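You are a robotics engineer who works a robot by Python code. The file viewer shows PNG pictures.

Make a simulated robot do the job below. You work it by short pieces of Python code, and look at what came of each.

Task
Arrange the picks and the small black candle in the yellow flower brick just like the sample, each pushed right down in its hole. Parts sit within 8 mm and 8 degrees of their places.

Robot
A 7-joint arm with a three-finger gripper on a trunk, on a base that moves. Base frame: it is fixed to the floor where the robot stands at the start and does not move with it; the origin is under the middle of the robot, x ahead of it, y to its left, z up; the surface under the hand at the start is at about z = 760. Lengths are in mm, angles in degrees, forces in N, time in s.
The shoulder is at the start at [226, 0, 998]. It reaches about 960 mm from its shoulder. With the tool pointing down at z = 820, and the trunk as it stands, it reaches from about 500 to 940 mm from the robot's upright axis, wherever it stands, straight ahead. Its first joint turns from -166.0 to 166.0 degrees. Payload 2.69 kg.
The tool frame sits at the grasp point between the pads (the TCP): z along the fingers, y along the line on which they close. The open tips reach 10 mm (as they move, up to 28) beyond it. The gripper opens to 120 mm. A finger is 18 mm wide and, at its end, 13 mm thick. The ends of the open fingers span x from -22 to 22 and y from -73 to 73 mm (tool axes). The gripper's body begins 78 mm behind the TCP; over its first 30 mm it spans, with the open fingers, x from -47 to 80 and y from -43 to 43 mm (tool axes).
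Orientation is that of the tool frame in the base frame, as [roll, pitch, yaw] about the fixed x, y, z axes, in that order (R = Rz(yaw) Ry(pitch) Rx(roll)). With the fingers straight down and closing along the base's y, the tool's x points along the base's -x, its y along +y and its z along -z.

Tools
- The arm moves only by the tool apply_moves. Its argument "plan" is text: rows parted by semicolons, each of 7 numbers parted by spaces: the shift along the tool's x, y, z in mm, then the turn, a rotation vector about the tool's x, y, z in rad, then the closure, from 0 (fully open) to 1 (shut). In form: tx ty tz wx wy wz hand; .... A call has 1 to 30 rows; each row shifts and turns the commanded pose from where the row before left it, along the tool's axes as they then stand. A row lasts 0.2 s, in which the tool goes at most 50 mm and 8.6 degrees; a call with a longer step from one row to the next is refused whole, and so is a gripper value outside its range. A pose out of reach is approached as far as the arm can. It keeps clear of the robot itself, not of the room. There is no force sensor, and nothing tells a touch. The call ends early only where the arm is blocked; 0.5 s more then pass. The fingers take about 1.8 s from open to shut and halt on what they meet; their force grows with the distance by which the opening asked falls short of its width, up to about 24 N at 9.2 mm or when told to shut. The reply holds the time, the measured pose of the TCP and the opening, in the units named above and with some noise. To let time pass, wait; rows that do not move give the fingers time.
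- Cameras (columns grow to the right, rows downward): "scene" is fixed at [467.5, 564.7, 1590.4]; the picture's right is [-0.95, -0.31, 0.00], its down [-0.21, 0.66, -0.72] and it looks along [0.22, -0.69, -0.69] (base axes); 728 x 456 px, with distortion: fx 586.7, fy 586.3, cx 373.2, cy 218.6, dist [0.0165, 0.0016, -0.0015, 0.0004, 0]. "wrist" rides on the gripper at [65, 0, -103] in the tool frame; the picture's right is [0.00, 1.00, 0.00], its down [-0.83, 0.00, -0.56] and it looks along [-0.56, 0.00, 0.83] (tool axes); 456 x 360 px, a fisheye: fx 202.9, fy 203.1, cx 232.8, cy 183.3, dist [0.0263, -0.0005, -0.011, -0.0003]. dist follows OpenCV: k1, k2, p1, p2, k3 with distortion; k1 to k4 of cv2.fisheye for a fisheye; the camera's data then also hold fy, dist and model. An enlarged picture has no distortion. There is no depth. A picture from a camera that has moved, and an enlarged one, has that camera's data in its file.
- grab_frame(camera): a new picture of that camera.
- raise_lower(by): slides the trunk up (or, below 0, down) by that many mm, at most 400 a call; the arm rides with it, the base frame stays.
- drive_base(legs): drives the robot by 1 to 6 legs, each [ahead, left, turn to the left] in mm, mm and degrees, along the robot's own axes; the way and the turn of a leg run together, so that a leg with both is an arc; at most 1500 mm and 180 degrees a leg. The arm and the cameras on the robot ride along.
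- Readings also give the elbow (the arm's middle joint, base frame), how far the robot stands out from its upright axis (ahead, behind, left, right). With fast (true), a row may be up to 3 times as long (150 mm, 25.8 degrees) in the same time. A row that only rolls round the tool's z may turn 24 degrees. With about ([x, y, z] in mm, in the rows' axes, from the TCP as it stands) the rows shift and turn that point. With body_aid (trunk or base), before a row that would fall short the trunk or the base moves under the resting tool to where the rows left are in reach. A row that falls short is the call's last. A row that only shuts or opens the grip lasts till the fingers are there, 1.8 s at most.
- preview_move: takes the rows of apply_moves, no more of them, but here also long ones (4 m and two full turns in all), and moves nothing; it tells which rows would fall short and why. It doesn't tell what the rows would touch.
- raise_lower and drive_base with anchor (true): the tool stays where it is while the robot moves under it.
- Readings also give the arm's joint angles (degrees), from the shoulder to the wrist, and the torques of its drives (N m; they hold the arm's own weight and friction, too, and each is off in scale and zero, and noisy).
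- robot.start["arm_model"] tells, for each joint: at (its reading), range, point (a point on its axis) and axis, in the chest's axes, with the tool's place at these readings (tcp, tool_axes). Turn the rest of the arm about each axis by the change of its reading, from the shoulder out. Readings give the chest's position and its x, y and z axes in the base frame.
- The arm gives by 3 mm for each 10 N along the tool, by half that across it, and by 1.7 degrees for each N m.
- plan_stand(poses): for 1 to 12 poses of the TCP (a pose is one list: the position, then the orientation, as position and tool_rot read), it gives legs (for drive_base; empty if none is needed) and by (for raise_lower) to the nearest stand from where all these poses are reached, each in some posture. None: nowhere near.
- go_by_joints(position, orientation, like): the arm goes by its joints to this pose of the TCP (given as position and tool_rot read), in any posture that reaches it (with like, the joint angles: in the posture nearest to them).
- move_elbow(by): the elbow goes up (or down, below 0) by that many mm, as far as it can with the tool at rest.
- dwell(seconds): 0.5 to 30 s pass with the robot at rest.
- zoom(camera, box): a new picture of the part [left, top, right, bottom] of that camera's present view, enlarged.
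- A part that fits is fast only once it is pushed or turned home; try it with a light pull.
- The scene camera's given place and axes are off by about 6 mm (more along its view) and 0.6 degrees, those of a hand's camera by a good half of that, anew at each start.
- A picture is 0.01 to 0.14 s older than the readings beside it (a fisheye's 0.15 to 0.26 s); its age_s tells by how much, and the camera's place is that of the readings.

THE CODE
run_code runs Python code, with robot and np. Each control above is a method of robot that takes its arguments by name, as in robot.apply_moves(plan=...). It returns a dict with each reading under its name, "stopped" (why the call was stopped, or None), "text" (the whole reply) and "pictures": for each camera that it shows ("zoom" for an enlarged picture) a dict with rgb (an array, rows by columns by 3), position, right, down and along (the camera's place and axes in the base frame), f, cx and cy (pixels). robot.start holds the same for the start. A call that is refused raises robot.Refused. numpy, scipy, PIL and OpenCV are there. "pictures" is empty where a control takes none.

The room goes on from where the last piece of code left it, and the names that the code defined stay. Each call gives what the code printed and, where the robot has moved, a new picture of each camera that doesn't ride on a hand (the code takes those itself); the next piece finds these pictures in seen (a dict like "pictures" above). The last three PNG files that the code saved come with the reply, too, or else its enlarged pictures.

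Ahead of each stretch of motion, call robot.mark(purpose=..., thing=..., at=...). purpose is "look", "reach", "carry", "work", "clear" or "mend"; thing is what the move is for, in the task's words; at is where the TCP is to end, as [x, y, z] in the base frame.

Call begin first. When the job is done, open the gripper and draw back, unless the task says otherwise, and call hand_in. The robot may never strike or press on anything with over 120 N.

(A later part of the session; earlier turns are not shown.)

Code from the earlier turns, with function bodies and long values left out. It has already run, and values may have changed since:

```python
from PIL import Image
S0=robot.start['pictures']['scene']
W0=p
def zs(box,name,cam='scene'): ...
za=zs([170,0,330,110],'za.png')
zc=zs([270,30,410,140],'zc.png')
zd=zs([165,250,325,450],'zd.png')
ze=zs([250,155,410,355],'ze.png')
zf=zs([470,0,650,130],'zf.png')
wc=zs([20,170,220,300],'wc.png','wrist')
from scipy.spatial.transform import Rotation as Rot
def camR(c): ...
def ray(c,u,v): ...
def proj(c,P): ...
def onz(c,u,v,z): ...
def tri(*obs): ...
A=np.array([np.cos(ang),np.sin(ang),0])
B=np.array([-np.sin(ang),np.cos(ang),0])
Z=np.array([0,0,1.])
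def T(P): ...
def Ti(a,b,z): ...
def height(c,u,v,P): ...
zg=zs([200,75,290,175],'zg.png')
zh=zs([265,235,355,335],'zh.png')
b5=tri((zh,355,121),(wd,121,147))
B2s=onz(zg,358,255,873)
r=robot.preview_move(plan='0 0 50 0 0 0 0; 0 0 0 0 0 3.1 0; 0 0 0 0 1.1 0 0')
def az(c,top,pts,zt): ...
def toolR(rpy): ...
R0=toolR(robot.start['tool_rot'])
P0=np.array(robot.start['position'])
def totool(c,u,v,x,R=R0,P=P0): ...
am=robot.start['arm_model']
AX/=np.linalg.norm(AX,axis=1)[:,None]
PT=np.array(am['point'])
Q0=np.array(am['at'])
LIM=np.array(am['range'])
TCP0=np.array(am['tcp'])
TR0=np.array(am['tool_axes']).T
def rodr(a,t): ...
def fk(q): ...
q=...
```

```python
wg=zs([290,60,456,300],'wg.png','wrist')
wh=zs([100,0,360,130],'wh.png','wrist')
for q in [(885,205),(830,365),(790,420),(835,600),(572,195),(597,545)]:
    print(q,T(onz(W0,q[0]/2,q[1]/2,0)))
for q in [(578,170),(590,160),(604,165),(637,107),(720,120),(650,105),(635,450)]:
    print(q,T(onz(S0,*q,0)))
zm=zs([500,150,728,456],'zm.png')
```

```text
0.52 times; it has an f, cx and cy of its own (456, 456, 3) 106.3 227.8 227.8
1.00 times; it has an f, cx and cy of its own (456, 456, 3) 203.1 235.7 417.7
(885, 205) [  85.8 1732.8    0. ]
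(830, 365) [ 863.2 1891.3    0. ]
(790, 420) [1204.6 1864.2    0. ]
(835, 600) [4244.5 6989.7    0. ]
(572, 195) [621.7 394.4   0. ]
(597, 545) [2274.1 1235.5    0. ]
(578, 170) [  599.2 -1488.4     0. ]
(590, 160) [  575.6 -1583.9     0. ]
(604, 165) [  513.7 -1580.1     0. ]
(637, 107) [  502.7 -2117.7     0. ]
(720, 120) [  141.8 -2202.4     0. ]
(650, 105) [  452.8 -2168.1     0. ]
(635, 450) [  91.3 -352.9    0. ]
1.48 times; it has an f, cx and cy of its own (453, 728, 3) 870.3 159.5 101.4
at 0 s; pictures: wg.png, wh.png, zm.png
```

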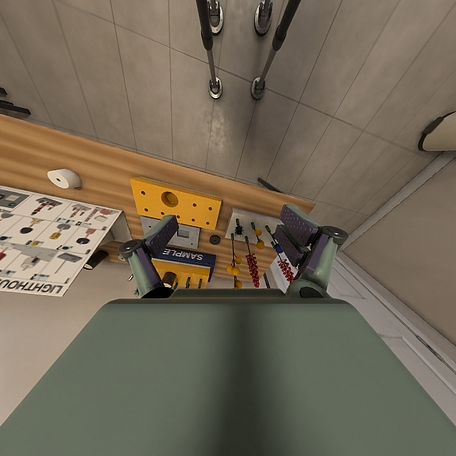

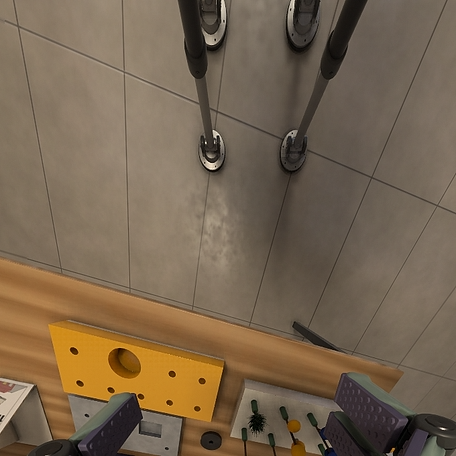

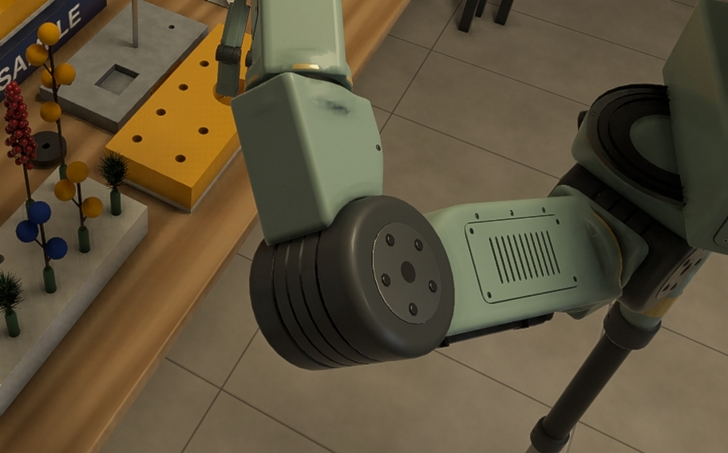

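```python
ZT=807.
STK=dict(white=(776.5,384),red1=(776,321.5),red2=(774,197.5),y5=(773,135.5),y3a=(703.5,384.5),pine1=(702.5,322.5),blue=(702,260.5),y3b=(701,198.5),pine2=(700.5,136.5))
HOL=dict(B0=(741.5,26),B1=(741,-30.7),B2=(740.5,-87),B3=(739,-143.7),B4=(738,-200.5),F0=(678,27),F1=(677.5,-29.7),F4=(674.5,-200),C=(676.5,-114.5))
def kind(n): return n.rstrip('12ab') if n not in('y5',) else n
def sd_cyl(P,c,r,z0,z1):
    dr=np.hypot(P[:,0]-c[0],P[:,1]-c[1])-r; dz=np.maximum(z0-P[:,2],P[:,2]-z1)
    return np.minimum(np.maximum(dr,dz),0)+np.hypot(np.maximum(dr,0),np.maximum(dz,0))
def sd_box(P,lo,hi):
    d=np.maximum(np.array(lo)-P,P-np.array(hi)); return np.minimum(d.max(1),0)+np.linalg.norm(np.maximum(d,0),axis=1)
def sd_pick(P,k,c,spin=0,z=ZT):
    d=np.minimum(sd_cyl(P,c,6,z-30,z+38),sd_cyl(P,c,2,z,z+95))
    if k=='red': return np.minimum(d,np.minimum(sd_cyl(P,c,20,z+95,z+150),sd_cyl(P,c,16,z+150,z+213)))
    if k=='white': return np.minimum(d,np.minimum(sd_cyl(P,c,20,z+68,z+130),sd_cyl(P,c,16,z+130,z+191)))
    if k=='pine': return np.minimum(d,sd_cyl(P,c,18,z+45,z+103))
    top=z+(223 if k=='y5' else 130); n=4 if k=='y5' else 2
    d=np.minimum(d,sd_cyl(P,c,2,z,top)); d=np.minimum(d,np.linalg.norm(P-[c[0],c[1],top],axis=1)-11.5)
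    if spin is None: return np.minimum(d,sd_cyl(P,c,26.5,top-24*n-11,top-13))
    for i in range(n):
        a=np.radians(46+137.5*i+spin); d=np.minimum(d,np.linalg.norm(P-[c[0]+15*np.cos(a),c[1]+15*np.sin(a),top-24*(i+1)],axis=1)-11.5)
    return d
def sd_card(P):
    p0=np.array([788,762.]);p1=np.array([942,1026.]);u=(p1-p0)/np.linalg.norm(p1-p0);Q=P[:,[0,2]]-p0
    X=np.stack([Q@u,P[:,1],Q@np.array([-u[1],u[0]])],1)
    return np.minimum(sd_box(X,[0,-736,-4],[307,-322,2]),sd_box(P,[850,-736,760],[950,-325,870]))
def sd_static(P):
    return dict(table=sd_box(P,[565,-1500,720],[1168,428,760]),brick=sd_box(P,[638,-234,760],[767,60,ZT]),holder=sd_box(P,[673,109,760],[803,409,ZT]),pin=sd_cyl(P,(860,-156),4,760,998),
      plate=sd_box(P,[772,-240,760],[900,10,780]),sample=np.minimum(sd_box(P,[968,-240,760],[1135,95,873]),sd_box(P,[997,-220,873],[1116,65,1110])),card=sd_card(P),wall=1175-P[:,0],white2=sd_cyl(P,(692,-458),26,760,800),white3=sd_cyl(P,(1071,-378),26,760,797))
def boxpts(lo,hi,s=7):
    g=[np.linspace(l,h,max(2,int(np.ceil((h-l)/s))+1)) for l,h in zip(lo,hi)]
    X=np.stack(np.meshgrid(*g,indexing='ij'),-1).reshape(-1,3)
    m=(np.isclose(X,lo)|np.isclose(X,hi)).any(1); return X[m]
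def handpts(gap):
    h=gap/2; ext=28-18*(gap/120)**2.5
    out=[boxpts([-47,-43,-165],[47,43,-78]),boxpts([47,-22,-128],[84,22,-82]),boxpts([-62,-25,-165],[-47,25,-110])]
    for s,w in((-1,12),(1,25)):
        y=sorted([s*h,s*(h+14)]); out.append(boxpts([-min(w,22),y[0],ext-40],[min(w,22),y[1],ext],5))
        for t in np.linspace(0,1,8):
            yc=s*((h+5)*(1-t)+30*t); zc=(ext-58)*(1-t)-80*t
            out.append(boxpts([-w,yc-11,zc-9],[w,yc+11,zc+9],9))
        out.append(boxpts([-w,y[0],ext-60],[w,y[1],ext-40],7))
    return np.vstack(out)
HP={g:handpts(g) for g in (12,30,54,75)}
def Rhand(phi,th):   # table axes; heading phi, pitched down th, camera up
    p=np.radians(phi);t=np.radians(th);h=np.array([np.cos(p),np.sin(p),0])
    z=h*np.cos(t)-Z*np.sin(t);x=h*np.sin(t)+Z*np.cos(t);return np.array([x,np.cross(z,x),z]).T
ZG=15.
def clear_hand(c,phi,th,others,gap=30,h=29,lift=(0,45),back=(0,30,60)):
    R=Rhand(phi,th);tcp=np.array([c[0],c[1],ZT+h])-ZG*R[:,2];best=(1e9,'')
    hz=R[:,2].copy();hz[2]=0;hz/=np.linalg.norm(hz)
    for off,g in [(l*Z,12) for l in lift]+[(-b*R[:,2],gap) for b in back]:
        P=HP[g]@R.T+tcp+off
        for n,(k,cc,sp) in others.items():
            d=sd_cyl(P,cc,27.5,760,859).min() if k=='candle' else sd_pick(P,k,cc,sp).min()
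            if d<best[0]:best=(d,n)
    return best
def stock(names): return {n:(kind(n),STK[n],0) for n in names}
phis=list(range(-120,121,15))
print('        ',' '.join('%4d'%p for p in phis))
def row(lbl,c,oth,th=25): print('%-22s'%lbl,' '.join('%4d'%min(99,clear_hand(c,p,th,oth)[0]) for p in phis))
print('%-22s'%'',' '.join('%4d'%p for p in phis))
al=list(STK)
def wo(*x): return stock([n for n in al if n not in x])
row('y3a',STK['y3a'],wo('y3a'))
row('white',STK['white'],wo('white'))
row('white -y3a',STK['white'],wo('white','y3a'))
row('red1 -y3a,white',STK['red1'],wo('white','y3a','red1'))
row('red1 -y3a,wh,pine1',STK['red1'],wo('white','y3a','red1','pine1'))
row('y5',STK['y5'],wo('y5'))
row('y5 -pine2',STK['y5'],wo('y5','pine2'))
row('y5 -pine2,y3b',STK['y5'],wo('y5','pine2','y3b'))
row('y3b',STK['y3b'],wo('y3b'))
row('pine2',STK['pine2'],wo('pine2'))
row('red2 -left',STK['red2'],wo('white','y3a','red1','red2'))
row('red2 -y3b',STK['red2'],wo('red2','y3b'))
row('red2 -y3b,y5',STK['red2'],wo('red2','y3b','y5'))
row('red2 -y3b,y5,pine2',STK['red2'],wo('red2','y3b','y5','pine2'))
row('y5 -left',STK['y5'],wo('white','y3a','red1','red2','y5'))
cand={'candle':('candle',HOL['C'],0)}
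for h in HOL:
    if h!='C': row(h+' candle',HOL[h],cand)
```

```text
-120 -105  -90  -75  -60  -45  -30  -15    0   15   30   45   60   75   90  105  120
                       -120 -105  -90  -75  -60  -45  -30  -15    0   15   30   45   60   75   90  105  120
y3a                      10   23   23   20   14    9    9   13   15   11    1  -10  -17  -17  -15  -17  -18
white                    24   25   22   20    8   -6  -10   -8   -8  -17  -16  -16  -18  -19  -18  -19  -17
white -y3a               24   25   22   20   16   15   17   19    0  -17  -16  -16  -18  -19  -18  -19  -17
red1 -y3a,white          20   24   26   21   10   -4  -16  -17  -14  -16  -17  -11  -15  -18  -18  -16    0
red1 -y3a,wh,pine1       46   43   43   46   49   48   35   16   -3   -8   -9  -11  -15  -18  -18  -16    0
y5                      -18  -19  -18  -18  -17   -8  -17  -16  -13  -17  -17   -2   11   22   22   19   15
y5 -pine2               -18  -19  -18  -18  -17   -8   -9   -9    7   23   22   22   24   25   22   19   15
y5 -pine2,y3b           -18  -19  -18  -18  -17   -8    8   20   23   23   22   22   24   25   22   19   15
y3b                     -17  -18  -15  -16   -5   -4    8   13   15   11    1  -10  -17  -17  -15  -17  -16
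pine2                   -19  -14  -16  -10   -4   -4    8   20   27   24   22   25   25   28   32   30   16
red2 -left               31   25    7  -17  -16  -16  -10   -9   -8  -16  -16  -16  -17   -9   -8   -7   -8
red2 -y3b                -2  -18  -18  -17  -16  -16   -9   -9    0  -16  -16  -16  -17   -9   -8   -7   -8
red2 -y3b,y5             -2  -18  -18  -17  -16  -16   -9   -9    0  -16  -16  -16  -17   -5   13   33   46
red2 -y3b,y5,pine2       -2  -18  -18  -17  -16  -16   -9   -9    7   29   49   60   58   56   57   61   67
y5 -left                 19   23    6  -16  -15   -8  -17  -16  -13  -17  -17   -2   11   22   25   24   23
B0 candle                99   99   97   93   91   93   97   92   73   48   18  -12  -20  -20   -5   28   56
B1 candle                56   50   45   42   44   48   47   35   18   -3  -20  -24  -24  -20   -2   18   36
B2 candle                 9    6    8   12   12    6   -4  -18  -22  -20  -16  -12  -13   -5    5   12   12
B3 candle                12   11    4   -7  -21  -22  -21  -12  -13  -13   -3    7   12   11    8    9   14
B4 candle                34   15   -6  -22  -26  -26  -20    0   20   37   48   47   45   45   49   55   58
F0 candle                86   93   93   88   82   79   78   81   85   74   53   28   -1  -17  -24  -14    1
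F1 candle                31   37   36   33   26   22   22   25   28   23   11   -4  -18  -16  -13  -10   -9
F4 candle               -18  -16  -14  -11   -9   -1   13   25   29   26   24   27   32   38   37   33   27
at 0 s; pictures: none, as the robot has not moved
```

```python
MT=np.array([A,B,Z]).T   # table -> base
def ik(p,R,q0,chest,elbow=None,it=60,w=0.05):
    q=np.array(q0,float); pc=p-chest
    for _ in range(it):
        t,Rr,pts,axs=fk(q)
        e=np.r_[pc-t,200*Rot.from_matrix(R@Rr.T).as_rotvec()]
        J=np.vstack([np.cross(axs,t-pts).T,200*axs.T])
        Jp=J.T@np.linalg.inv(J@J.T+25*np.eye(6)); dq=Jp@e
        if elbow is not None:
            n=np.linalg.svd(J)[2][-1]; Je=np.cross(axs,pts[3]-pts).T; Je[:,3:]=0; v=Je@n
            dq=dq+n*np.clip((v@(elbow-chest-pts[3]))/(v@v+100),-.2,.2)
        m=np.abs(dq).max()
        q+=np.degrees(dq*min(1,0.3/max(m,1e-9)))
        if m<1e-4:break
    t,Rr,pts,axs=fk(q)
    return q,np.linalg.norm(pc-t)+200*np.linalg.norm(Rot.from_matrix(R@Rr.T).as_rotvec()),pts+chest
def ik_sw(p,R,sw,S):
    # analytic: S shoulder (same axes), swivel sw: 0 elbow up, 90 elbow left
    Wp=p-235.4*R[:,2]; d=Wp-S; L=np.linalg.norm(d); u=d/L
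    l1=np.hypot(360,35.3);l2=l1
    if L>=l1+l2-1: return None
    up=Z-u*u[2];up/=np.linalg.norm(up);left=np.cross(up,u)
    n=np.cos(np.radians(sw))*up+np.sin(np.radians(sw))*left
    h=np.sqrt(l1**2-L*L/4);E=S+d/2+h*n
    al=np.arctan2(h,L/2)-np.arctan2(35.3,360)
    ua=np.cos(al)*u+np.sin(al)*n; fa=np.cos(al)*u-np.sin(al)*n
    ax=np.cross(ua,fa);ax/=np.linalg.norm(ax)
    out=[]
    q2=np.degrees(np.arccos(-ua[2]));q1=-np.degrees(np.arctan2(ua[1],ua[0]));q4=np.degrees(2*al)
    Rs=Rot.from_rotvec(-Z*np.radians(q1)).as_matrix()@Rot.from_rotvec(np.array([0,-1.,0])*np.radians(q2)).as_matrix()
    # elbow axis at zero is -y, about -z by q3
    a=Rs.T@ax; q3=-np.degrees(np.arctan2(a[0],-a[1]))
    Re=Rs@Rot.from_rotvec(-Z*np.radians(q3)).as_matrix()@Rot.from_rotvec(np.array([0,-1.,0])*np.radians(q4)).as_matrix()
    M=Re.T@R@np.diag([-1.,1,-1])
    e=Rot.from_matrix(M).as_euler('ZYZ',degrees=True)
    for s in ((e[0],e[1],e[2]),(e[0]+180,-e[1],e[2]+180)):
        wv=(-np.array(s)+180)%360-180; out.append(np.array([q1,q2,q3,q4,*wv]))
    return out,E,Wp,ua,fa
CH0=np.array(robot.start['chest position'])
for sw in (50,60,70,80):
    o=ik_sw(P0,R0,sw,CH0+[100,0,0]); print(sw,o[0],o[1]); print(fk(o[0][0])[0]+CH0)
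```

```text
50 [array([ -55.5,  143.9,   78.9,   89.1, -144.3,  -97.2,  -43. ]), array([-55.5, 143.9,  78.9,  89.1,  35.7,  97.2, 137. ])] [ 319.7  199.2 1285.3]
[ 643.   -75.5 1131.9]
60 [array([ -52.9,  137. ,   73.7,   89.1, -138.1, -101.6,  -48.6]), array([-52.9, 137. ,  73.7,  89.1,  41.9, 101.6, 131.4])] [ 350.3  221.9 1255.4]
[ 643.   -75.5 1131.9]
70 [array([ -49.8,  130.4,   68.8,   89.1, -132.2, -106.6,  -53.7]), array([-49.8, 130.4,  68.8,  89.1,  47.8, 106.6, 126.3])] [ 382.2  237.  1222.2]
[ 643.   -75.4 1131.9]
80 [array([ -46.2,  124. ,   63.8,   89.1, -126.6, -112. ,  -58.4]), array([-46.2, 124. ,  63.8,  89.1,  53.4, 112. , 121.6])] [ 414.6  243.9 1186.9]
[ 643.   -75.4 1131.9]
at 0 s; pictures: none, as the robot has not moved
```

```python
def ik_sw(p,R,sw,S):
    Wp=p-235.4*R[:,2]; d=Wp-S; L=np.linalg.norm(d); u=d/L
    l1=np.hypot(360,35.3)
    if L>=2*l1-1: return None
    up=Z-u*u[2];up/=np.linalg.norm(up);left=np.cross(up,u)
    n=np.cos(np.radians(sw))*up+np.sin(np.radians(sw))*left
    h=np.sqrt(l1**2-L*L/4);E=S+d/2+h*n
    al=np.arctan2(h,L/2)+np.arctan2(35.3,360)
    ua=np.cos(al)*u+np.sin(al)*n; fa=np.cos(al)*u-np.sin(al)*n
    ax=np.cross(ua,fa);ax/=np.linalg.norm(ax)
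    q2=np.degrees(np.arccos(-ua[2]));q1=-np.degrees(np.arctan2(ua[1],ua[0]));q4=np.degrees(2*al)
    Rs=rodr(-Z,np.radians(q1))@rodr(np.array([0,-1.,0]),np.radians(q2))
    a=Rs.T@ax; q3=-np.degrees(np.arctan2(a[0],-a[1]))
    Re=Rs@rodr(-Z,np.radians(q3))@rodr(np.array([0,-1.,0]),np.radians(q4))
    M=Re.T@R@np.diag([-1.,1,-1])
    e=Rot.from_matrix(M).as_euler('ZYZ',degrees=True);out=[]
    for s in ((e[0],e[1],e[2]),(e[0]+180,-e[1],e[2]+180)):
        wv=(-np.array(s)+180)%360-180; out.append(np.array([q1,q2,q3,q4,*wv]))
    out.sort(key=lambda q:-q[5])
    return out,E,Wp,ua,fa
for sw in (88,90,92):
    o=ik_sw(P0,R0,sw,CH0+[100,0,0]); print(sw,o[0][0],o[1],fk(o[0][0])[0]+CH0)
def gpose(c,phi,th=25,h=29):
    R=Rhand(phi,th); return MT@(np.array([c[0],c[1],ZT+h])-ZG*R[:,2]),MT@R
SEQ=[('y3a',-50,'B1',19),('white',-45,'B3',-10),('red1',-80,'B4',10),('red2',-100,'B0',-25),('y5',-105,'B2',35),('y3b',-20,'F1',40),('pine2',0,'F4',10),('pine1',-20,'F0',-20)]
def state(i):
    d=stock([n for n in STK if n not in [s[0] for s in SEQ[:i+1]]])
    for s in SEQ[:i]: d[s[2]]=(kind(s[0]),HOL[s[2]],s[3]-s[1])
    return d
for i,s in enumerate(SEQ):
    print(s,clear_hand(STK[s[0]],s[1],25,state(i)),clear_hand(HOL[s[2]],s[3],25,state(i)))
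def arm_clear(o,st):
    _,E,Wp,ua,fa=o; P=np.array([T(Wp-fa*t) for t in np.linspace(0,360,25)]+[T(E)]); r=np.r_[62,62,np.full(23,48),72]
    best=min((float((d-r).min()),n) for n,d in sd_static(P).items())
    for n,(k,cc,sp) in st.items(): best=min(best,(float((sd_pick(P,k,cc,sp)-r).min()),n))
    return best
def scan(p,R,S,st):
    res=[]
    for sw in range(-130,131,10):
        o=ik_sw(p,R,sw,S)
        if o is None: return []
        m=max(min((q-LIM[:,0]).min(),(LIM[:,1]-q).min()) for q in o[0][:1])
        if m>3:
            c=arm_clear(o,st)
            res.append((sw,int(c[0])))
    return res
for Sa,Sb,Sz in [(220,250,1000)]:
    S=Ti(Sa,Sb,Sz)
    for i,s in enumerate(SEQ):
        print(s[0],scan(*gpose(STK[s[0]],s[1]),S,state(i)));print('  ',s[2],scan(*gpose(HOL[s[2]],s[3]),S,state(i)))
```

```text
88 [-53.6 113.   55.1 111.5  53.6 110.3 108. ] [ 440.1  243.4 1157.8] [ 569.3  -62.1 1066.9]
90 [-52.6 111.6  54.3 111.5  54.3 111.6 107. ] [ 446.4  242.4 1150.5] [ 569.3  -62.1 1066.9]
92 [-51.5 110.3  53.6 111.5  55.1 113.  106. ] [ 452.6  241.1 1143.1] [ 569.3  -62.1 1066.9]
('y3a', -50, 'B1', 19) (np.float64(10.81641724829147), 'pine1') (np.float64(124.61662374960683), 'pine2')
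('white', -45, 'B3', -10) (np.float64(15.007044673254853), 'red1') (np.float64(58.04911223640232), 'B1')
('red1', -80, 'B4', 10) (np.float64(24.143740196027444), 'pine1') (np.float64(15.768571120643067), 'B3')
('red2', -100, 'B0', -25) (np.float64(19.4359937407977), 'blue') (np.float64(13.567910093311433), 'B1')
('y5', -105, 'B2', 35) (np.float64(23.32594418571867), 'pine2') (np.float64(-6.943959780696803), 'B3')
('y3b', -20, 'F1', 40) (np.float64(11.508088952813532), 'pine2') (np.float64(22.05070840867075), 'B1')
('pine2', 0, 'F4', 10) (np.float64(72.97043564459037), 'B0') (np.float64(22.402417439567405), 'B4')
('pine1', -20, 'F0', -20) (np.float64(19.364111437708345), 'blue') (np.float64(12.72369875416069), 'F1')
y3a [(-50, 151), (50, 161), (60, 161), (70, 161), (80, 161), (90, 161), (100, 161), (110, 161), (120, 159), (130, 157)]
   B1 [(-130, 113), (-120, 113), (-110, 113), (-100, 113), (-90, 113), (-80, 113), (-70, 113), (-60, 113), (-50, 113), (50, 113), (60, 113), (70, 94)]
white [(-60, 101), (-50, 122), (50, 137), (60, 137), (70, 137), (80, 137), (90, 137), (100, 137), (110, 137), (120, 137), (130, 137)]
   B3 [(-130, 120), (-120, 120), (-110, 120), (-100, 120), (-90, 120), (-80, 120), (-70, 120), (-50, 120), (50, 120), (60, 120), (70, 96), (80, 61), (90, 35)]
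red1 [(-40, 106), (40, 129), (50, 129), (60, 129), (70, 129), (80, 129), (90, 129), (100, 129), (110, 129), (120, 127), (130, 119)]
   B4 [(-130, 120), (-120, 120), (-110, 120), (-100, 120), (-90, 120), (-80, 120), (-70, 120), (-60, 120), (-50, 120), (-40, 120), (40, 120), (50, 120), (60, 120), (70, 120), (80, 90), (90, 63)]
red2 [(40, 67), (50, 67), (60, 67), (70, 67), (80, 66), (90, 66), (100, 65), (110, 64), (120, 59), (130, 49)]
   B0 []
y5 [(40, 49), (50, 47), (60, 44), (70, 40), (80, 36), (90, 31), (100, 25), (110, 19), (120, 12), (130, 5)]
   B2 [(-130, 96), (-120, 96), (-110, 96), (-100, 96), (-90, 96), (-80, 96), (-70, 96), (-60, 96), (-50, 96), (-40, 96), (40, 96), (50, 96), (60, 96)]
y3b []
   F1 [(-130, 128), (-120, 128), (-110, 128), (-100, 128), (-90, 128), (-80, 128), (-70, 128), (-60, 128), (-50, 128), (-40, 128), (40, 128), (50, 128)]
pine2 []
   F4 [(-130, 152), (-120, 152), (-110, 152), (-100, 152), (-90, 152), (-80, 152), (-70, 152), (-60, 152), (-50, 152), (-40, 152), (40, 152), (50, 152), (60, 130), (70, 105)]
pine1 [(-80, 112), (-70, 134), (-60, 134), (80, 134), (90, 134), (100, 134), (110, 134), (120, 134), (130, 132)]
   F0 []
at 0 s; pictures: none, as the robot has not moved
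```

```python
SEQ=[('y3a',-20,'B1',-10),('white',-25,'B3',-10),('red1',-75,'B4',5),('pine2',-5,'F4',0),('y5',12,'B2',0),('y3b',-5,'F1',-5),('red2',12,'B0',-22),('pine1',-20,'F0',-25)]
for i,s in enumerate(SEQ):
    st=state(i)
    print(s[0],[(s[1]+d,int(clear_hand(STK[s[0]],s[1]+d,25,st)[0])) for d in(-15,-10,-5,0,5,10,15)])
    print('    ',s[2],[(s[3]+d,int(clear_hand(HOL[s[2]],s[3]+d,25,st)[0])) for d in(-15,-10,-5,0,5,10,15)])
def margin(p,R,S):
    best=(-99,0,None)
    for sw in range(30,181,10):
        o=ik_sw(p,R,sw,S)
        if o is None: return (-99,0,None)
        q=o[0][0];m=min((q-LIM[:,0]).min(),(LIM[:,1]-q).min())
        if m>best[0]:best=(m,sw,q)
    return best
poses=[gpose(STK[s[0]],s[1]) for s in SEQ]+[gpose(HOL[s[2]],s[3]) for s in SEQ]
for Sz in (1000,1030):
  for Sa in (60,100,140,180,220):
    print(Sz,Sa,[(Sb,int(min(margin(*p,Ti(Sa,Sb,Sz))[0] for p in poses))) for Sb in (50,100,150,200,250,300)])
```

```text
y3a [(-35, 8), (-30, 9), (-25, 10), (-20, 11), (-15, 13), (-10, 14), (-5, 14)]
     B1 [(-25, 73), (-20, 82), (-15, 90), (-10, 96), (-5, 102), (0, 108), (5, 115)]
white [(-40, 15), (-35, 16), (-30, 17), (-25, 18), (-20, 19), (-15, 19), (-10, 12)]
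     B3 [(-25, 42), (-20, 49), (-15, 56), (-10, 62), (-5, 67), (0, 71), (5, 75)]
red1 [(-90, 26), (-85, 26), (-80, 24), (-75, 21), (-70, 18), (-65, 14), (-60, 10)]
     B4 [(-10, 16), (-5, 16), (0, 16), (5, 16), (10, 15), (15, 14), (20, 13)]
pine2 [(-20, 16), (-15, 20), (-10, 23), (-5, 26), (0, 27), (5, 26), (10, 25)]
     F4 [(-15, 26), (-10, 25), (-5, 24), (0, 23), (5, 23), (10, 22), (15, 21)]
y5 [(-3, 3), (2, 10), (7, 17), (12, 23), (17, 23), (22, 23), (27, 22)]
     B2 [(-15, 15), (-10, 15), (-5, 13), (0, 11), (5, 9), (10, 7), (15, 4)]
y3b [(-20, 16), (-15, 20), (-10, 24), (-5, 26), (0, 27), (5, 26), (10, 25)]
     F1 [(-20, 19), (-15, 20), (-10, 18), (-5, 17), (0, 17), (5, 16), (10, 15)]
red2 [(-3, 3), (2, 10), (7, 17), (12, 24), (17, 31), (22, 39), (27, 45)]
     B0 [(-37, 12), (-32, 12), (-27, 12), (-22, 13), (-17, 14), (-12, 13), (-7, 7)]
pine1 [(-35, 17), (-30, 17), (-25, 18), (-20, 19), (-15, 20), (-10, 20), (-5, 21)]
     F0 [(-40, 13), (-35, 13), (-30, 13), (-25, 14), (-20, 14), (-15, 15), (-10, 16)]
1000 60 [(50, -99), (100, -99), (150, -99), (200, -99), (250, 3), (300, 5)]
1000 100 [(50, -99), (100, -99), (150, -99), (200, 2), (250, 2), (300, 3)]
1000 140 [(50, -99), (100, -99), (150, 1), (200, 0), (250, 0), (300, 2)]
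1000 180 [(50, -99), (100, 1), (150, 0), (200, 0), (250, -1), (300, 1)]
1000 220 [(50, -4), (100, -2), (150, -2), (200, -2), (250, -3), (300, 0)]
1030 60 [(50, -99), (100, -99), (150, -99), (200, -99), (250, -99), (300, 0)]
1030 100 [(50, -99), (100, -99), (150, -99), (200, -2), (250, -2), (300, -1)]
1030 140 [(50, -99), (100, -99), (150, -3), (200, -4), (250, -4), (300, -2)]
1030 180 [(50, -99), (100, -2), (150, -5), (200, -6), (250, -6), (300, -2)]
1030 220 [(50, -6), (100, -4), (150, -7), (200, -8), (250, -9), (300, -2)]
at 0 s; pictures: none, as the robot has not moved
```

```python
names=[s[0] for s in SEQ]+[s[2] for s in SEQ]
def table(S,poses=poses,sws=range(-150,181,15)):
    print('%6s'%'',' '.join('%6d'%s for s in sws))
    for n,(p_,R_) in zip(names,poses):
        r=[]
        for sw in sws:
            o=ik_sw(p_,R_,sw,S)
            if o is None: r.append('   -  ');continue
            q=o[0][0];m=np.minimum(q-LIM[:,0],LIM[:,1]-q);r.append('%4d/%d'%(m.min(),m.argmin()+1))
        print('%6s'%n,' '.join(r))
table(Ti(140,200,1030),sws=range(0,181,15))
table(Ti(140,200,900),sws=range(0,181,15))
```

```text
0     15     30     45     60     75     90    105    120    135    150    165    180
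   y3a  -33/3  -12/3   -3/2   -5/7    6/7   27/2   31/4   31/4   31/4   31/4   31/4   31/4   27/6
 white  -33/3  -14/3    1/2    9/2   18/2   29/2   40/2   47/4   47/4   47/4   47/4   39/6   30/6
  red1  -33/3  -17/3   -2/3   12/3   26/3   34/2   37/6   34/6   29/6   23/6   16/6    9/6    3/6
 pine2  -33/3  -15/2   -8/2   -5/5   -4/5   -4/5   -4/5   -6/5   -7/5  -10/5  -12/5  -15/5  -13/5
    y5  -33/3  -12/3   -4/2    4/2   10/5    4/5   -1/5   -8/5  -15/5   -9/5   -2/5    3/5    9/5
   y3b  -33/3  -15/2  -14/5  -13/5   -9/5   -6/5   -3/5   -2/5   -2/5   -2/5   -3/5   -5/5   -8/5
  red2  -33/3  -11/3   -4/2    4/2    5/5    2/5   -2/5   -7/5  -12/5  -13/5   -8/5   -2/5    1/5
 pine1  -33/3  -12/2   -5/2    4/2    8/5    8/5   25/4   25/4   25/4   25/4   25/4   25/4   25/4
    B1  -33/3  -12/3   -4/2    4/2    5/5    2/5   -1/5   -6/5  -11/5  -14/5   -9/5   -4/5    0/5
    B3  -33/3  -13/3    0/2    7/2   12/5    6/5    0/5   -7/5  -15/5   -9/5   -1/5    5/5   11/5
    B4  -33/3  -15/3    1/3   12/2   20/2   14/5    3/5   -8/5  -11/5    0/5   11/5   22/5   32/5
    F4  -33/3  -13/3    0/2    8/2   18/2   13/5    2/5   -8/5  -11/5    0/5   11/5   21/5   30/5
    B2  -33/3  -13/3   -1/2    6/2   16/5    8/5    0/5   -8/5  -14/5   -5/5    3/5   11/5   18/5
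    F1  -33/3  -13/2   -6/2    3/2    9/5    3/5   -2/5   -9/5  -14/5   -7/5    0/5    5/5   10/5
    B0  -33/3  -12/2  -14/5  -11/5   -6/5   -2/5    0/5    1/5    1/5    0/5   -1/5   -4/5   -7/5
    F0  -33/3  -15/2  -10/5  -15/5  -10/5   -6/5   -2/5    0/5    0/5    0/5    0/5   -2/5   -4/5
            0     15     30     45     60     75     90    105    120    135    150    165    180
   y3a  -33/3  -26/2  -17/2   -6/2    5/2   18/2   30/4   30/4   30/4   30/4   30/4   26/6   15/6
 white  -33/3  -18/2  -11/2   -2/2    8/2   19/2   31/2   42/2   46/4   46/4   40/6   30/6   21/6
  red1  -33/3  -15/3    1/3   11/2   17/2   23/2   30/2   30/6   25/6   20/6   13/6    6/6    0/6
 pine2  -40/2  -34/2  -23/2  -10/2    3/2   11/4   11/4   11/4   10/5    4/5   -2/5  -10/5  -13/5
    y5  -33/3  -27/2  -18/2   -6/2    5/2   18/2   13/5    6/5   -2/5  -12/5   -9/5    0/5    8/5
   y3b  -40/2  -35/2  -23/2  -10/2    3/2   11/4   11/4   11/4   11/4   11/4    6/5    0/5   -8/5
  red2  -33/3  -28/2  -19/2   -7/2    5/2   18/2   14/5    8/5    0/5   -7/5  -15/5   -7/5    1/5
 pine1  -33/2  -29/2  -19/2   -7/2    4/2   18/2   23/4   23/4   23/4   23/4   23/4   23/4   15/6
    B1  -33/3  -27/2  -18/2   -7/2    5/2   18/2   15/5    8/5    1/5   -6/5  -14/5   -8/5    0/5
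    B3  -33/3  -21/2  -14/2   -4/2    7/2   19/2   13/5    5/5   -4/5  -13/5   -8/5    1/5   10/5
    B4  -33/3  -12/2   -7/2    0/2   10/2   20/2   11/5    0/5  -13/5   -4/5    7/5   19/5   27/6
    F4  -33/3  -19/2  -12/2   -2/2    7/2   17/6   11/6    0/5  -13/5   -5/5    7/5   15/6   22/6
    B2  -33/3  -22/2  -15/2   -4/2    6/2   18/2   13/5    3/5   -7/5  -13/5   -2/5    8/5   17/5
    F1  -36/2  -31/2  -21/2   -8/2    4/2   17/2   14/5    6/5   -2/5  -13/5   -8/5    1/5   10/5
    B0  -33/2  -29/2  -19/2   -7/2    4/2   17/2   21/5   19/5   16/5   12/5    6/5    0/5   -7/5
    F0  -40/2  -34/2  -23/2   -9/2    3/2   12/4   12/4   12/4   12/4   12/4    9/5    2/5   -5/5
at 0 s; pictures: none, as the robot has not moved
```

```python
def table(S,br,poses=poses,sws=range(-150,181,15)):
    print('%6s'%'',' '.join('%6d'%s for s in sws))
    for n,(p_,R_) in zip(names,poses):
        r=[]
        for sw in sws:
            o=ik_sw(p_,R_,sw,S)
            if o is None: r.append('   -  ');continue
            q=o[0][br];m=np.minimum(q-LIM[:,0],LIM[:,1]-q);r.append('%4d/%d'%(m.min(),m.argmin()+1))
        o=ik_sw(p_,R_,75,S)
        print('%6s'%n,' '.join(r),np.round(o[0][br]) if o else '')
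table(Ti(140,200,1000),1,sws=range(30,181,15))
table(Ti(140,200,1000),0,sws=range(30,181,15))
```

```text
30     45     60     75     90    105    120    135    150    165    180
   y3a   -7/2    2/2   13/2    4/7   -4/7   -6/7   -1/7    4/7    9/7   16/7   24/7 [-80.  98. 105. 116. -79.  -9. 167.]
 white   -1/2    6/2    9/5   26/2   13/7    9/7   10/7   13/7   17/7   23/7   28/6 [ -68.   97.  105.  100. -131.  -12. -141.]
  red1   -1/3    2/5  -12/5   -4/5   10/5   25/5   28/6   22/6   15/6    9/6    2/6 [ -44.   92.  106.   54. -168.  -75.  -84.]
 pine2  -12/2   -1/2   11/2   12/4   12/4   12/4   12/4   12/4   12/4    7/7   -6/7 [-44. 100. 105. 135. -17. -66.  81.]
    y5   -7/2    1/2   13/2   25/2   28/4   26/6   24/6   24/6   26/6   20/7    8/7 [-29.  99. 105. 118. -24. -81.  76.]
   y3b  -12/2   -1/2   11/2   11/4   11/4   11/4   11/4   11/4   11/4    1/7   -3/7 [-55. 100. 105. 135. -15. -57.  85.]
  red2   -8/2    1/2   12/2   25/2   26/4   26/4   26/4   26/4   26/4   16/7    3/7 [-38.  99. 105. 120. -22. -74.  78.]
 pine1   -9/2    0/2   12/2   24/4   22/7    8/7   -1/7   -6/7    1/7   10/7   19/7 [-76.  99. 105. 123. -36. -14. 121.]
    B1   -8/2    1/2   13/2   25/2   28/4   28/4   28/4   28/4   28/4   15/7    2/7 [-17.  99. 105. 119. -22. -72.  79.]
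    B3   -4/2    4/2   14/2   26/2   33/6   30/6   28/6   28/6   30/6   23/7   12/7 [  1.  98. 105. 107. -26. -77.  78.]
    B4    2/2    9/2   18/2   24/6   19/6   16/6   16/6   17/6   21/6   27/6   31/7 [ 19.  96. 105.  89. -33. -91.  73.]
    F4   -2/2    5/2   15/2   19/6   14/6   11/6   10/6   12/6   16/6   22/6   26/7 [ 16.  97. 105. 102. -32. -95.  70.]
    B2   -5/2    3/2   14/2   26/2   24/6   21/6   20/6   21/6   24/6   27/7   16/7 [ -2.  98. 105. 109. -28. -86.  74.]
    F1  -10/2    0/2   11/2   19/4   19/4   19/4   19/6   19/4   19/4   19/4    8/7 [-14.  99. 105. 128. -24. -87.  73.]
    B0   -9/2    0/2   12/2   23/4   23/4   23/4   23/4   23/4   12/7    0/7   -2/7 [-33.  99. 105. 123. -18. -50.  88.]
    F0  -12/2   -1/2   11/2   12/4   12/4   12/4   12/4   12/4   12/7    0/7   -1/7 [-38. 100. 105. 134. -15. -53.  86.]
           30     45     60     75     90    105    120    135    150    165    180
   y3a   -7/2    0/7    0/7   25/2   30/4   30/4   30/4   30/4   30/4   30/4   24/6 [-80.  98. 105. 116. 101.   9. -13.]
 white   -1/2    6/2   16/2   26/2   38/2   47/4   47/4   47/4   47/4   37/6   28/6 [-68.  97. 105. 100.  49.  12.  39.]
  red1   -1/3   13/3   25/2   31/2   37/6   33/6   28/6   22/6   15/6    9/6    2/6 [-44.  92. 106.  54.  12.  75.  96.]
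 pine2  -12/2   -1/5    0/5    0/5    0/5   -1/5   -3/5   -6/5  -10/5  -14/5  -13/5 [-44. 100. 105. 135. 163.  66. -99.]
    y5   -7/2    1/2   13/2    8/5    2/5   -4/5  -12/5  -11/5   -4/5    2/5    8/5 [ -29.   99.  105.  118.  156.   81. -104.]
   y3b  -14/5   -9/5   -4/5    0/5    1/5    2/5    2/5    0/5   -1/5   -4/5   -8/5 [-55. 100. 105. 135. 165.  57. -95.]
  red2   -8/2    1/2    9/5    6/5    1/5   -3/5   -9/5  -15/5   -9/5   -4/5    1/5 [ -38.   99.  105.  120.  158.   74. -102.]
 pine1   -9/2    0/2    0/5   19/5   24/4   24/4   24/4   24/4   24/4   24/4   24/4 [-76.  99. 105. 123. 144.  14. -59.]
    B1   -8/2    1/2    9/5    6/5    2/5   -2/5   -8/5  -14/5  -11/5   -5/5    0/5 [ -17.   99.  105.  119.  158.   72. -101.]
    B3   -4/2    4/2   14/2   10/5    3/5   -4/5  -12/5  -11/5   -3/5    4/5   10/5 [   1.   98.  105.  107.  154.   77. -102.]
    B4    2/2    9/2   18/2   16/5    5/5   -6/5  -13/5    0/5   10/5   21/5   31/5 [  19.   96.  105.   89.  147.   91. -107.]
    F4   -2/2    5/2   15/2   16/5    5/5   -6/5  -13/5    0/5   10/5   21/5   30/5 [  16.   97.  105.  102.  148.   95. -110.]
    B2   -5/2    3/2   14/2   11/5    3/5   -5/5  -15/5   -6/5    2/5   10/5   18/5 [  -2.   98.  105.  109.  152.   86. -106.]
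    F1  -10/2    0/2   11/2    7/5    1/5   -6/5  -13/5  -10/5   -2/5    4/5   10/5 [ -14.   99.  105.  128.  156.   87. -107.]
    B0  -14/5   -7/5   -1/5    2/5    4/5    5/5    5/5    3/5    0/5   -3/5   -7/5 [-33.  99. 105. 123. 162.  50. -92.]
    F0  -13/5  -11/5   -5/5    0/5    2/5    4/5    4/5    3/5    1/5   -1/5   -5/5 [-38. 100. 105. 134. 165.  53. -94.]
at 0 s; pictures: none, as the robot has not moved
```

```python
SEQ=[('y3a',-8,'B1',-10),('white',-18,'B3',-10),('red1',-75,'B4',0),('pine2',-5,'F4',-5),('y5',14,'B2',-10),('y3b',-5,'F1',-12),('red2',14,'B0',-18),('pine1',-10,'F0',-15)]
poses=[gpose(STK[s[0]],s[1],h=50) for s in SEQ]+[gpose(HOL[s[2]],s[3],h=50) for s in SEQ]
def marg(p,R,S,sw):
    o=ik_sw(p,R,sw,S)
    if o is None: return -99
    q=o[0][0];return min((q-LIM[:,0]).min(),(LIM[:,1]-q).min(),abs(q[5])-3)
res=[]
for Sz in (820,860,900,940):
  for Sa in (80,110,140,170):
    for Sb in (150,200,250,300):
      for sw in (70,80,90,100):
        m=[marg(*p_,Ti(Sa,Sb,Sz),sw) for p_ in poses]; res.append((round(min(m),1),round(np.mean(m),1),Sa,Sb,Sz,sw))
res.sort(reverse=True)
for r_ in res[:15]: print(r_)
table(Ti(*res[0][2:5]),0,poses,sws=range(50,141,10))
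```

```text
(np.float64(20.5), np.float64(21.3), 80, 300, 900, 80)
(np.float64(20.1), np.float64(21.2), 80, 250, 900, 80)
(np.float64(19.0), np.float64(20.9), 110, 300, 900, 80)
(np.float64(18.4), np.float64(19.4), 80, 300, 860, 80)
(np.float64(18.4), np.float64(19.2), 80, 250, 860, 80)
(np.float64(18.4), np.float64(19.1), 110, 300, 860, 80)
(np.float64(18.4), np.float64(19.0), 110, 250, 860, 80)
(np.float64(18.4), np.float64(19.0), 110, 200, 860, 80)
(np.float64(17.9), np.float64(22.7), 110, 200, 820, 90)
(np.float64(17.6), np.float64(22.9), 80, 250, 820, 90)
(np.float64(17.6), np.float64(20.8), 110, 250, 900, 80)
(np.float64(17.5), np.float64(20.5), 110, 200, 900, 80)
(np.float64(17.4), np.float64(22.7), 110, 250, 820, 90)
(np.float64(16.9), np.float64(22.4), 80, 300, 820, 90)
(np.float64(16.4), np.float64(22.2), 110, 300, 820, 90)
           50     60     70     80     90    100    110    120    130    140
   y3a   -4/2    3/2   12/2   21/2   26/4   26/4   26/4   26/4   26/4   24/5 [-64. 107.  90. 120. 133.  36. -69.]
 white    0/2    6/2   14/2   21/2   29/2   37/2   44/2   44/5   40/5   36/5 [-56. 106.  94. 102. 109.  22. -37.]
  red1   13/2   17/2   20/2   25/2   29/2   33/2   35/6   32/6   28/6   24/6 [-32. 101. 102.  49.  10.  73.  83.]
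 pine2   -4/2    3/2   12/2   21/2   17/5   14/5    9/5    4/5    0/5   -6/5 [-28. 107.  90. 119. 141.  71. -90.]
    y5    0/2    7/2   14/2   20/5   14/5    7/5    0/5   -7/5  -14/5   -9/5 [-11. 106.  95.  98. 140.  84. -94.]
   y3b   -5/2    3/2   12/2   21/2   19/5   16/5   13/5    9/5    4/5    0/5 [-38. 107.  89. 123. 141.  64. -88.]
  red2   -1/2    6/2   13/2   20/5   15/5    9/5    2/5   -4/5  -11/5  -13/5 [-20. 106.  94. 103. 141.  80. -93.]
 pine1   -5/2    3/2   12/2   21/2   24/4   24/4   24/4   24/4   23/5   19/5 [-58. 107.  89. 122. 137.  41. -74.]
    B1    0/2    7/2   14/2   21/5   16/5   11/5    5/5    0/5   -6/5  -12/5 [ -2. 106.  95.  97. 141.  70. -88.]
    B3    4/2   10/2   16/2   21/5   14/5    8/5    1/5   -5/5  -12/5  -12/5 [ 16. 104.  98.  80. 140.  71. -86.]
    B4   10/2   15/2   19/2   20/5   12/5    4/5   -3/5  -12/5  -11/5   -3/5 [ 34. 102. 101.  58. 139.  77. -87.]
    F4    5/2   11/2   17/2   20/5   12/5    5/5   -2/5  -11/5  -12/5   -4/5 [ 28. 104.  98.  77. 140.  83. -92.]
    B2    2/2    8/2   15/2   21/5   15/5    9/5    3/5   -2/5   -9/5  -15/5 [  7. 105.  96.  89. 140.  71. -87.]
    F1   -2/2    5/2   13/2   20/5   16/5   11/5    5/5    0/5   -6/5  -13/5 [ -5. 107.  92. 109. 141.  76. -92.]
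    B0   -1/2    5/2   13/2   21/2   20/5   16/5   13/5    8/5    4/5    0/5 [-15. 106.  93. 105. 140.  57. -82.]
    F0   -4/2    4/2   12/2   21/2   17/5   14/5    9/5    4/5    0/5   -5/5 [-16. 107.  91. 116. 141.  69. -89.]
at 0 s; pictures: none, as the robot has not moved
```

```python
from scipy.spatial.transform import Slerp
from scipy.interpolate import CubicSpline, PchipInterpolator
LAST={};CMD=[None,None];GRIP=[0.0];LOG=[]
def upd(r,reset=False):
    LAST.clear();LAST.update(r)
    p_=np.array(r['position']);R_=toolR(r['tool_rot'])
    if reset: CMD[0],CMD[1]=p_,R_
    e=p_-CMD[0];er=np.degrees(Rot.from_matrix(R_@CMD[1].T).as_rotvec())
    print('t',r['clock'],'stop',r['stopped'],'T',T(p_),'err',T(e),'rot',np.round(MT.T@er,2).tolist(),'gap',r['finger_gap'])
    print('   q',np.array(r['joint angles']),'elbowT',T(r['elbow']),'chest',r['chest position'],'tq',r['joint torques'])
    LOG.append({k:v for k,v in r.items() if k!='pictures'})
    return p_,R_
pg,Rg=gpose(STK['y3a'],-8)
robot.mark(purpose='reach',thing='yellow three-ball pick',at=[float(v) for v in pg])
r=robot.drive_base(legs=[[-65,199,0]]); upd(r,True); print(r['text'])
r=robot.raise_lower(by=-100); upd(r,True); print(r['text'])
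```

```text
t 2.1 stop None T [ 459.4  251.4 1065.6] err [0. 0. 0.] rot [0.0, 0.0, 0.0] gap 119.8
   q [-52.2 110.9  53.9 111.5  54.7 112.3 106.6] elbowT [ 273.4  521.7 1144.9] chest [59.7, 205.0, 998.6] tq [-0.68, 11.99, -8.31, -3.59, 0.12, 0.2, 0.02]
clock: 2.1
position: [504.7, 139.8, 1065.6]
tool_rot: [-179.9, 0.0, 179.6]
finger_gap: 119.8
joint angles: [-52.2, 110.9, 53.9, 111.5, 54.7, 112.3, 106.6]
joint torques: [-0.68, 11.99, -8.31, -3.59, 0.12, 0.2, 0.02]
elbow: [385.3, 445.5, 1144.9]
trunk travel left (down, up): [-575.0, 38.0]
robot x, y, heading: [-66.4, 202.7, -0.5]
stands out: [618.0, 306.0, 311.0, 306.0]
chest position: [59.7, 205.0, 998.6]
chest axes: [[1.0, -0.0058, -0.0002], [0.0058, 1.0, -0.0006], [0.0002, 0.0006, 1.0]]
t 3.9 stop None T [459.6 249.9 967.5] err [0. 0. 0.] rot [0.0, 0.0, 0.0] gap 119.8
   q [-52.  110.9  53.9 111.5  54.8 112.4 106.5] elbowT [ 274.9  518.5 1047.7] chest [60.2, 203.4, 898.7] tq [-1.28, 10.78, -7.42, -3.0, 0.24, 0.11, 0.04]
clock: 3.9
position: [504.5, 138.4, 967.5]
tool_rot: [-180.0, 0.0, 179.6]
finger_gap: 119.8
joint angles: [-52.0, 110.9, 53.9, 111.5, 54.8, 112.4, 106.5]
joint torques: [-1.28, 10.78, -7.42, -3.0, 0.24, 0.11, 0.04]
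elbow: [386.0, 442.0, 1047.7]
trunk travel left (down, up): [-475.0, 138.0]
robot x, y, heading: [-66.2, 202.3, -0.5]
stands out: [617.0, 306.0, 310.0, 306.0]
chest position: [60.2, 203.4, 898.7]
chest axes: [[1.0, -0.0057, 0.0], [0.0057, 1.0, 0.0], [0.0, 0.0, 1.0]]
at 4 s; pictures: scene
```

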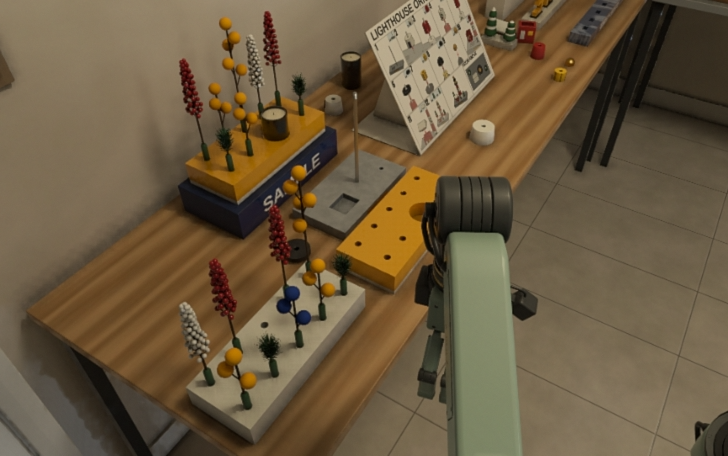

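```python
S1=seen['scene']
r=robot.grab_frame(camera='wrist');W1=r['pictures']['wrist'];print({k:v for k,v in r.items() if k!='pictures'})
Image.fromarray(W1['rgb']).resize((912,720),Image.LANCZOS).save('w1.png')
zn=zs([340,0,540,170],'zn.png')
zo=zs([390,170,560,420],'zo.png')
Rn=toolR(LAST['tool_rot']);print(Rn.T@(W1['position']-LAST['position']),np.round(Rn.T@camR(W1),4).tolist(),np.round(R0.T@camR(W0),4).tolist())
```

```text
{'stopped': None, 'text': 'taken', 'taken': ''}
2.68 times; it has an f, cx and cy of its own (453, 728, 3) 1570.5 185.6 583.1
1.81 times; it has an f, cx and cy of its own (453, 728, 3) 1063.6 179.7 88.1
[  63.2    0.5 -102.5] [[0.0059, -0.8312, -0.5559], [1.0, 0.0047, 0.0035], [-0.0003, -0.5559, 0.8312]] [[0.0032, -0.8313, -0.5558], [1.0, 0.004, -0.0003], [0.0025, -0.5558, 0.8313]]
at 4 s; pictures: w1.png, zn.png, zo.png
```

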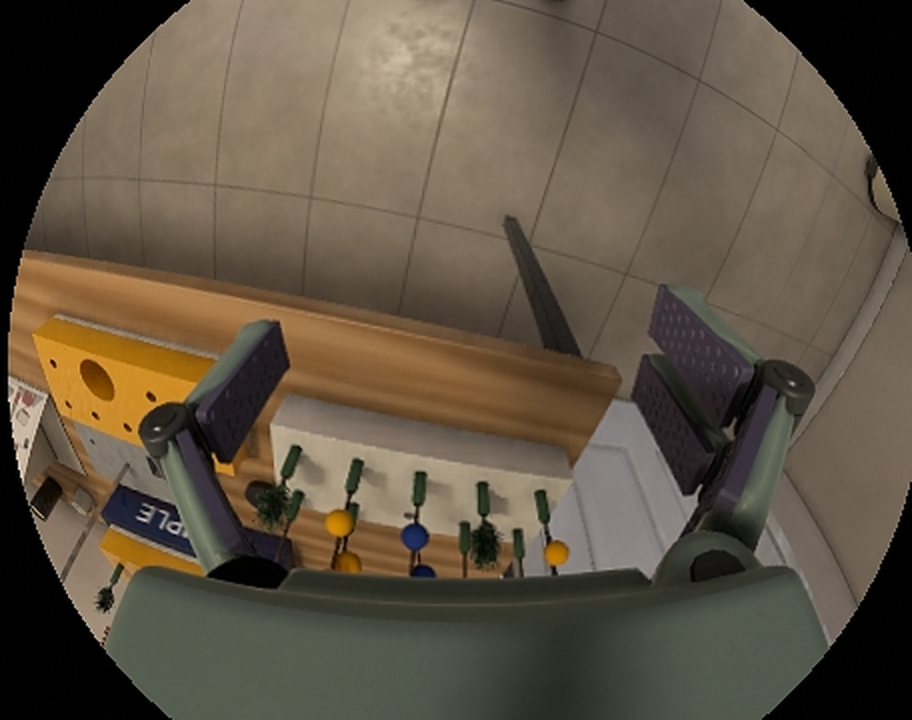

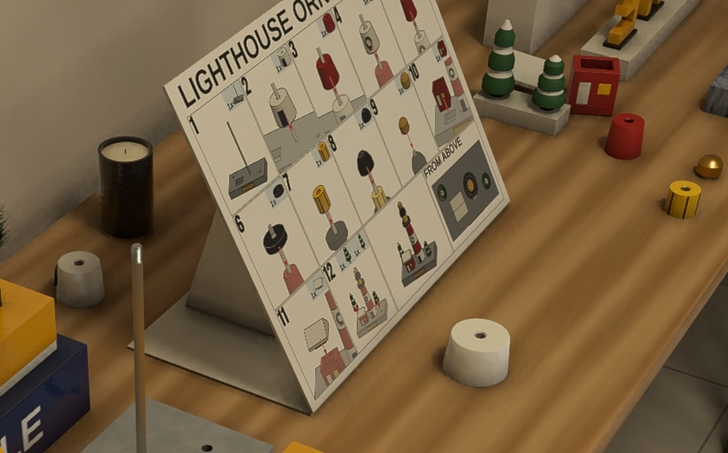

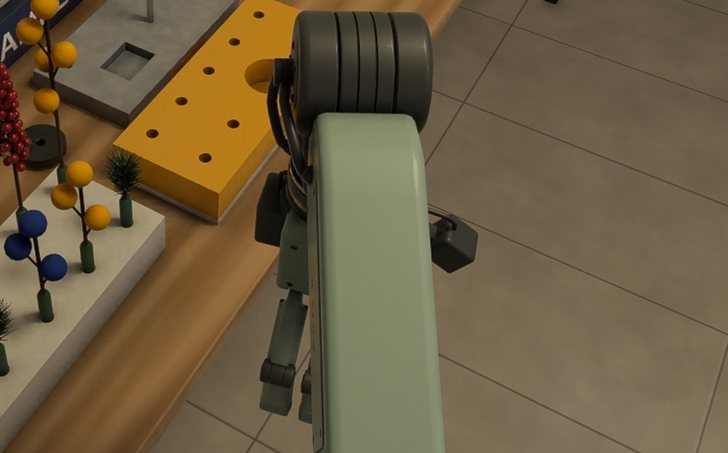

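```python
for i in range(3):
    w=robot.grab_frame(camera='wrist')['pictures']['wrist'];print(np.array(w['position']).tolist(),np.array(w['along']).tolist())
def rows_from(ps,Rs,gs,start=None):
    p_,R_=start if start is not None else (CMD[0],CMD[1]); out=[]
    for pn,Rn,g in zip(ps,Rs,gs):
        out.append(np.r_[R_.T@(pn-p_),Rot.from_matrix(R_.T@Rn).as_rotvec(),g]); p_,R_=pn,Rn
    return np.array(out)
def plan_txt(rows): return '; '.join(' '.join(('%.3f'%v if i<3 else '%.5f'%v) for i,v in enumerate(r)) for r in rows)
def resample(ps,Rs,vmax=40,wmax=7.6,nmin=3,n=None,ease=(1,1)):
    ps=np.array(ps);rot=Rot.from_matrix(np.array(Rs))
    dl=np.linalg.norm(np.diff(ps,axis=0),axis=1)/vmax; da=np.degrees((rot[:-1].inv()*rot[1:]).magnitude())/wmax
    s=np.r_[0,np.cumsum(np.maximum(np.maximum(dl,da),1e-7))];L=s[-1]
    n=n or max(nmin,int(np.ceil(L+1.0*sum(ease))))
    k=np.arange(n)+.5; wgt=np.ones(n)
    if ease[0]: wgt=np.minimum(wgt,k/2.0)
    if ease[1]: wgt=np.minimum(wgt,(n-k)/2.0)
    u=np.clip(np.cumsum(wgt)/wgt.sum()*L,0,L)
    P=np.stack([np.interp(u,s,ps[:,i]) for i in range(3)],1)
    return P,Slerp(s,rot)(u).as_matrix()
def shoulder(): return np.array(LAST['chest position'])+np.array(LAST['chest axes']).T@np.array([100,0,0])
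def swivel():
    S=shoulder();p_=np.array(LAST['position']);R_=toolR(LAST['tool_rot']);d=p_-235.4*R_[:,2]-S;u=d/np.linalg.norm(d)
    up=Z-u*u[2];up/=np.linalg.norm(up);e=np.array(LAST['elbow'])-S;return np.degrees(np.arctan2(e@np.cross(up,u),e@up))
def heldpts(k,dep=35):
    top={'red':213,'white':191,'pine':103,'y3':142,'y5':235}[k];lo={'red':95,'white':68,'pine':45,'y3':70,'y5':115}[k];rr={'red':20,'white':20,'pine':18,'y3':26.5,'y5':26.5}[k]
    P=[]
    for z_ in np.arange(-dep,top+1,5.):
        r_=6 if z_<=38 else (2 if z_<lo else rr)
        P+= [[r_*np.cos(a),r_*np.sin(a),z_] for a in np.linspace(0,2*np.pi,12,endpoint=False)]
    return (np.array(P)-[0,0,29])@Rhand(0,25)+[0,0,ZG]
def check(ps,Rs,st,gap=30,held=None,sw=None,verbose=True,skip=()):
    S=shoulder();sw=swivel() if sw is None else sw;best={}
    for i,(p_,R_) in enumerate(zip(ps,Rs)):
        g=gap[i] if hasattr(gap,'__len__') else gap
        if g not in HP: HP[g]=handpts(g)
        sets={'hand':(HP[g]@R_.T+p_)@MT}
        if held is not None: sets['held']=(held@R_.T+p_)@MT
        for nm,P in sets.items():
            ds={n:d.min() for n,d in sd_static(P).items()}
            for n,(k,cc,sp) in st.items(): ds[n]=(sd_cyl(P,cc,27.5,760,859) if k=='candle' else sd_pick(P,k,cc,sp)).min()
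            for n,d in ds.items():
                if (nm,n) not in best or d<best[nm,n][0]: best[nm,n]=(round(float(d),1),i)
        o=ik_sw(p_,R_,sw,S)
        if o is not None:
            d,n=arm_clear(o,st)
            if ('arm',n) not in best or d<best['arm',n][0]: best['arm',n]=(round(d,1),i)
        else: print('no ik',i)
    print('clear:',[(k,v) for k,v in sorted(best.items(),key=lambda x:x[1][0]) if v[0]<35])
def go(ps,Rs,gs,do=True):
    gs=list(gs) if hasattr(gs,'__len__') else [gs]*len(ps)
    for i in range(0,len(ps),30):
        rows=rows_from(ps[i:i+30],Rs[i:i+30],gs[i:i+30])
        r=robot.apply_moves(plan=plan_txt(rows))
        CMD[0],CMD[1]=np.array(ps[i:i+30][-1]),np.array(Rs[i:i+30][-1]);GRIP[0]=gs[i:i+30][-1]
        upd(r)
        if r['stopped']: print(r['text']);break
    return r
def prev(ps,Rs,gs=0):
    gs=list(gs) if hasattr(gs,'__len__') else [gs]*len(ps)
    rows=rows_from(ps,Rs,gs);print('rows',len(rows),'max',np.linalg.norm(rows[:,:3],axis=1).max().round(1),np.degrees(np.linalg.norm(rows[:,3:6],axis=1).max()).round(1))
    if len(rows)>30:
        idx=np.unique(np.linspace(0,len(ps)-1,30).round().astype(int));rows=rows_from(np.array(ps)[idx],np.array(Rs)[idx],np.array(gs)[idx])
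    print(robot.preview_move(plan=plan_txt(rows))['text'])
print('swivel',swivel())
pg,Rg=gpose(STK['y3a'],-8); ppre=pg-60*Rg[:,2]
qa=np.array(LAST['joint angles']);qb=ik_sw(ppre,Rg,80,shoulder())[0][0];print(qa,qb)
CA=np.array(LAST['chest axes']).T
Rs=[CA@fk(qa+(qb-qa)*t)[1] for t in np.linspace(0,1,60)];Rs[0]=CMD[1];Rs[-1]=Rg
t=np.linspace(0,1,60)[:,None];c1=ppre-70*Rg[:,2]
ps=(1-t)**2*CMD[0]+2*t*(1-t)*c1+t**2*ppre
P,RR=resample(ps,Rs,wmax=8.3)
gs=np.clip(np.linspace(0,1.2,len(P)),0,1)*0.74
prev(P,RR,gs);check(P,RR,stock(STK),gap=[int(120*(1-g)) for g in gs])
for p_,R_ in zip(P[::3],RR[::3]): print(T(p_),ik_sw(p_,R_,85,shoulder())[0][0])
```

```text
[441.3, 139.3, 1070.0] [0.5559, -0.0004, -0.8312]
[441.3, 139.3, 1070.0] [0.5559, -0.0004, -0.8312]
[441.3, 139.3, 1070.0] [0.5559, -0.0004, -0.8312]
swivel 90.86716640457387
[-52.  110.9  53.9 111.5  54.8 112.4 106.5] [-83.8 103.5  84.6 128.9 121.9  31.  -52. ]
rows 23 max 14.7 8.3
every row is in reach
clear: [(('hand', 'y3a'), (14.8, 22)), (('hand', 'pine1'), (34.4, 22))]
[461.7 252.7 966.2] [-55.4 115.   56.2 111.7  52.9 107.7 108.4]
[484.7 282.5 952.1] [-62.1 113.7  57.1 114.1  58.4 100.4  93.3]
[509.9 312.5 936.9] [-68.4 112.   58.7 117.3  65.   91.5  75. ]
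[535.3 339.4 922. ] [-73.6 109.9  61.  120.9  72.8  81.8  54.5]
[560.8 362.5 907.3] [-77.9 107.5  64.4 124.7  82.4  71.2  31.8]
[586.5 380.7 893.1] [-81.  104.8  69.3 127.9  94.2  59.9   6.8]
[612.  391.9 879.6] [-83.  101.8  75.7 129.6 107.5  47.7 -20.1]
[634.3 394.2 868.6] [-83.4  99.2  82.  129.  119.1  35.6 -45. ]
at 4 s; pictures: scene
```

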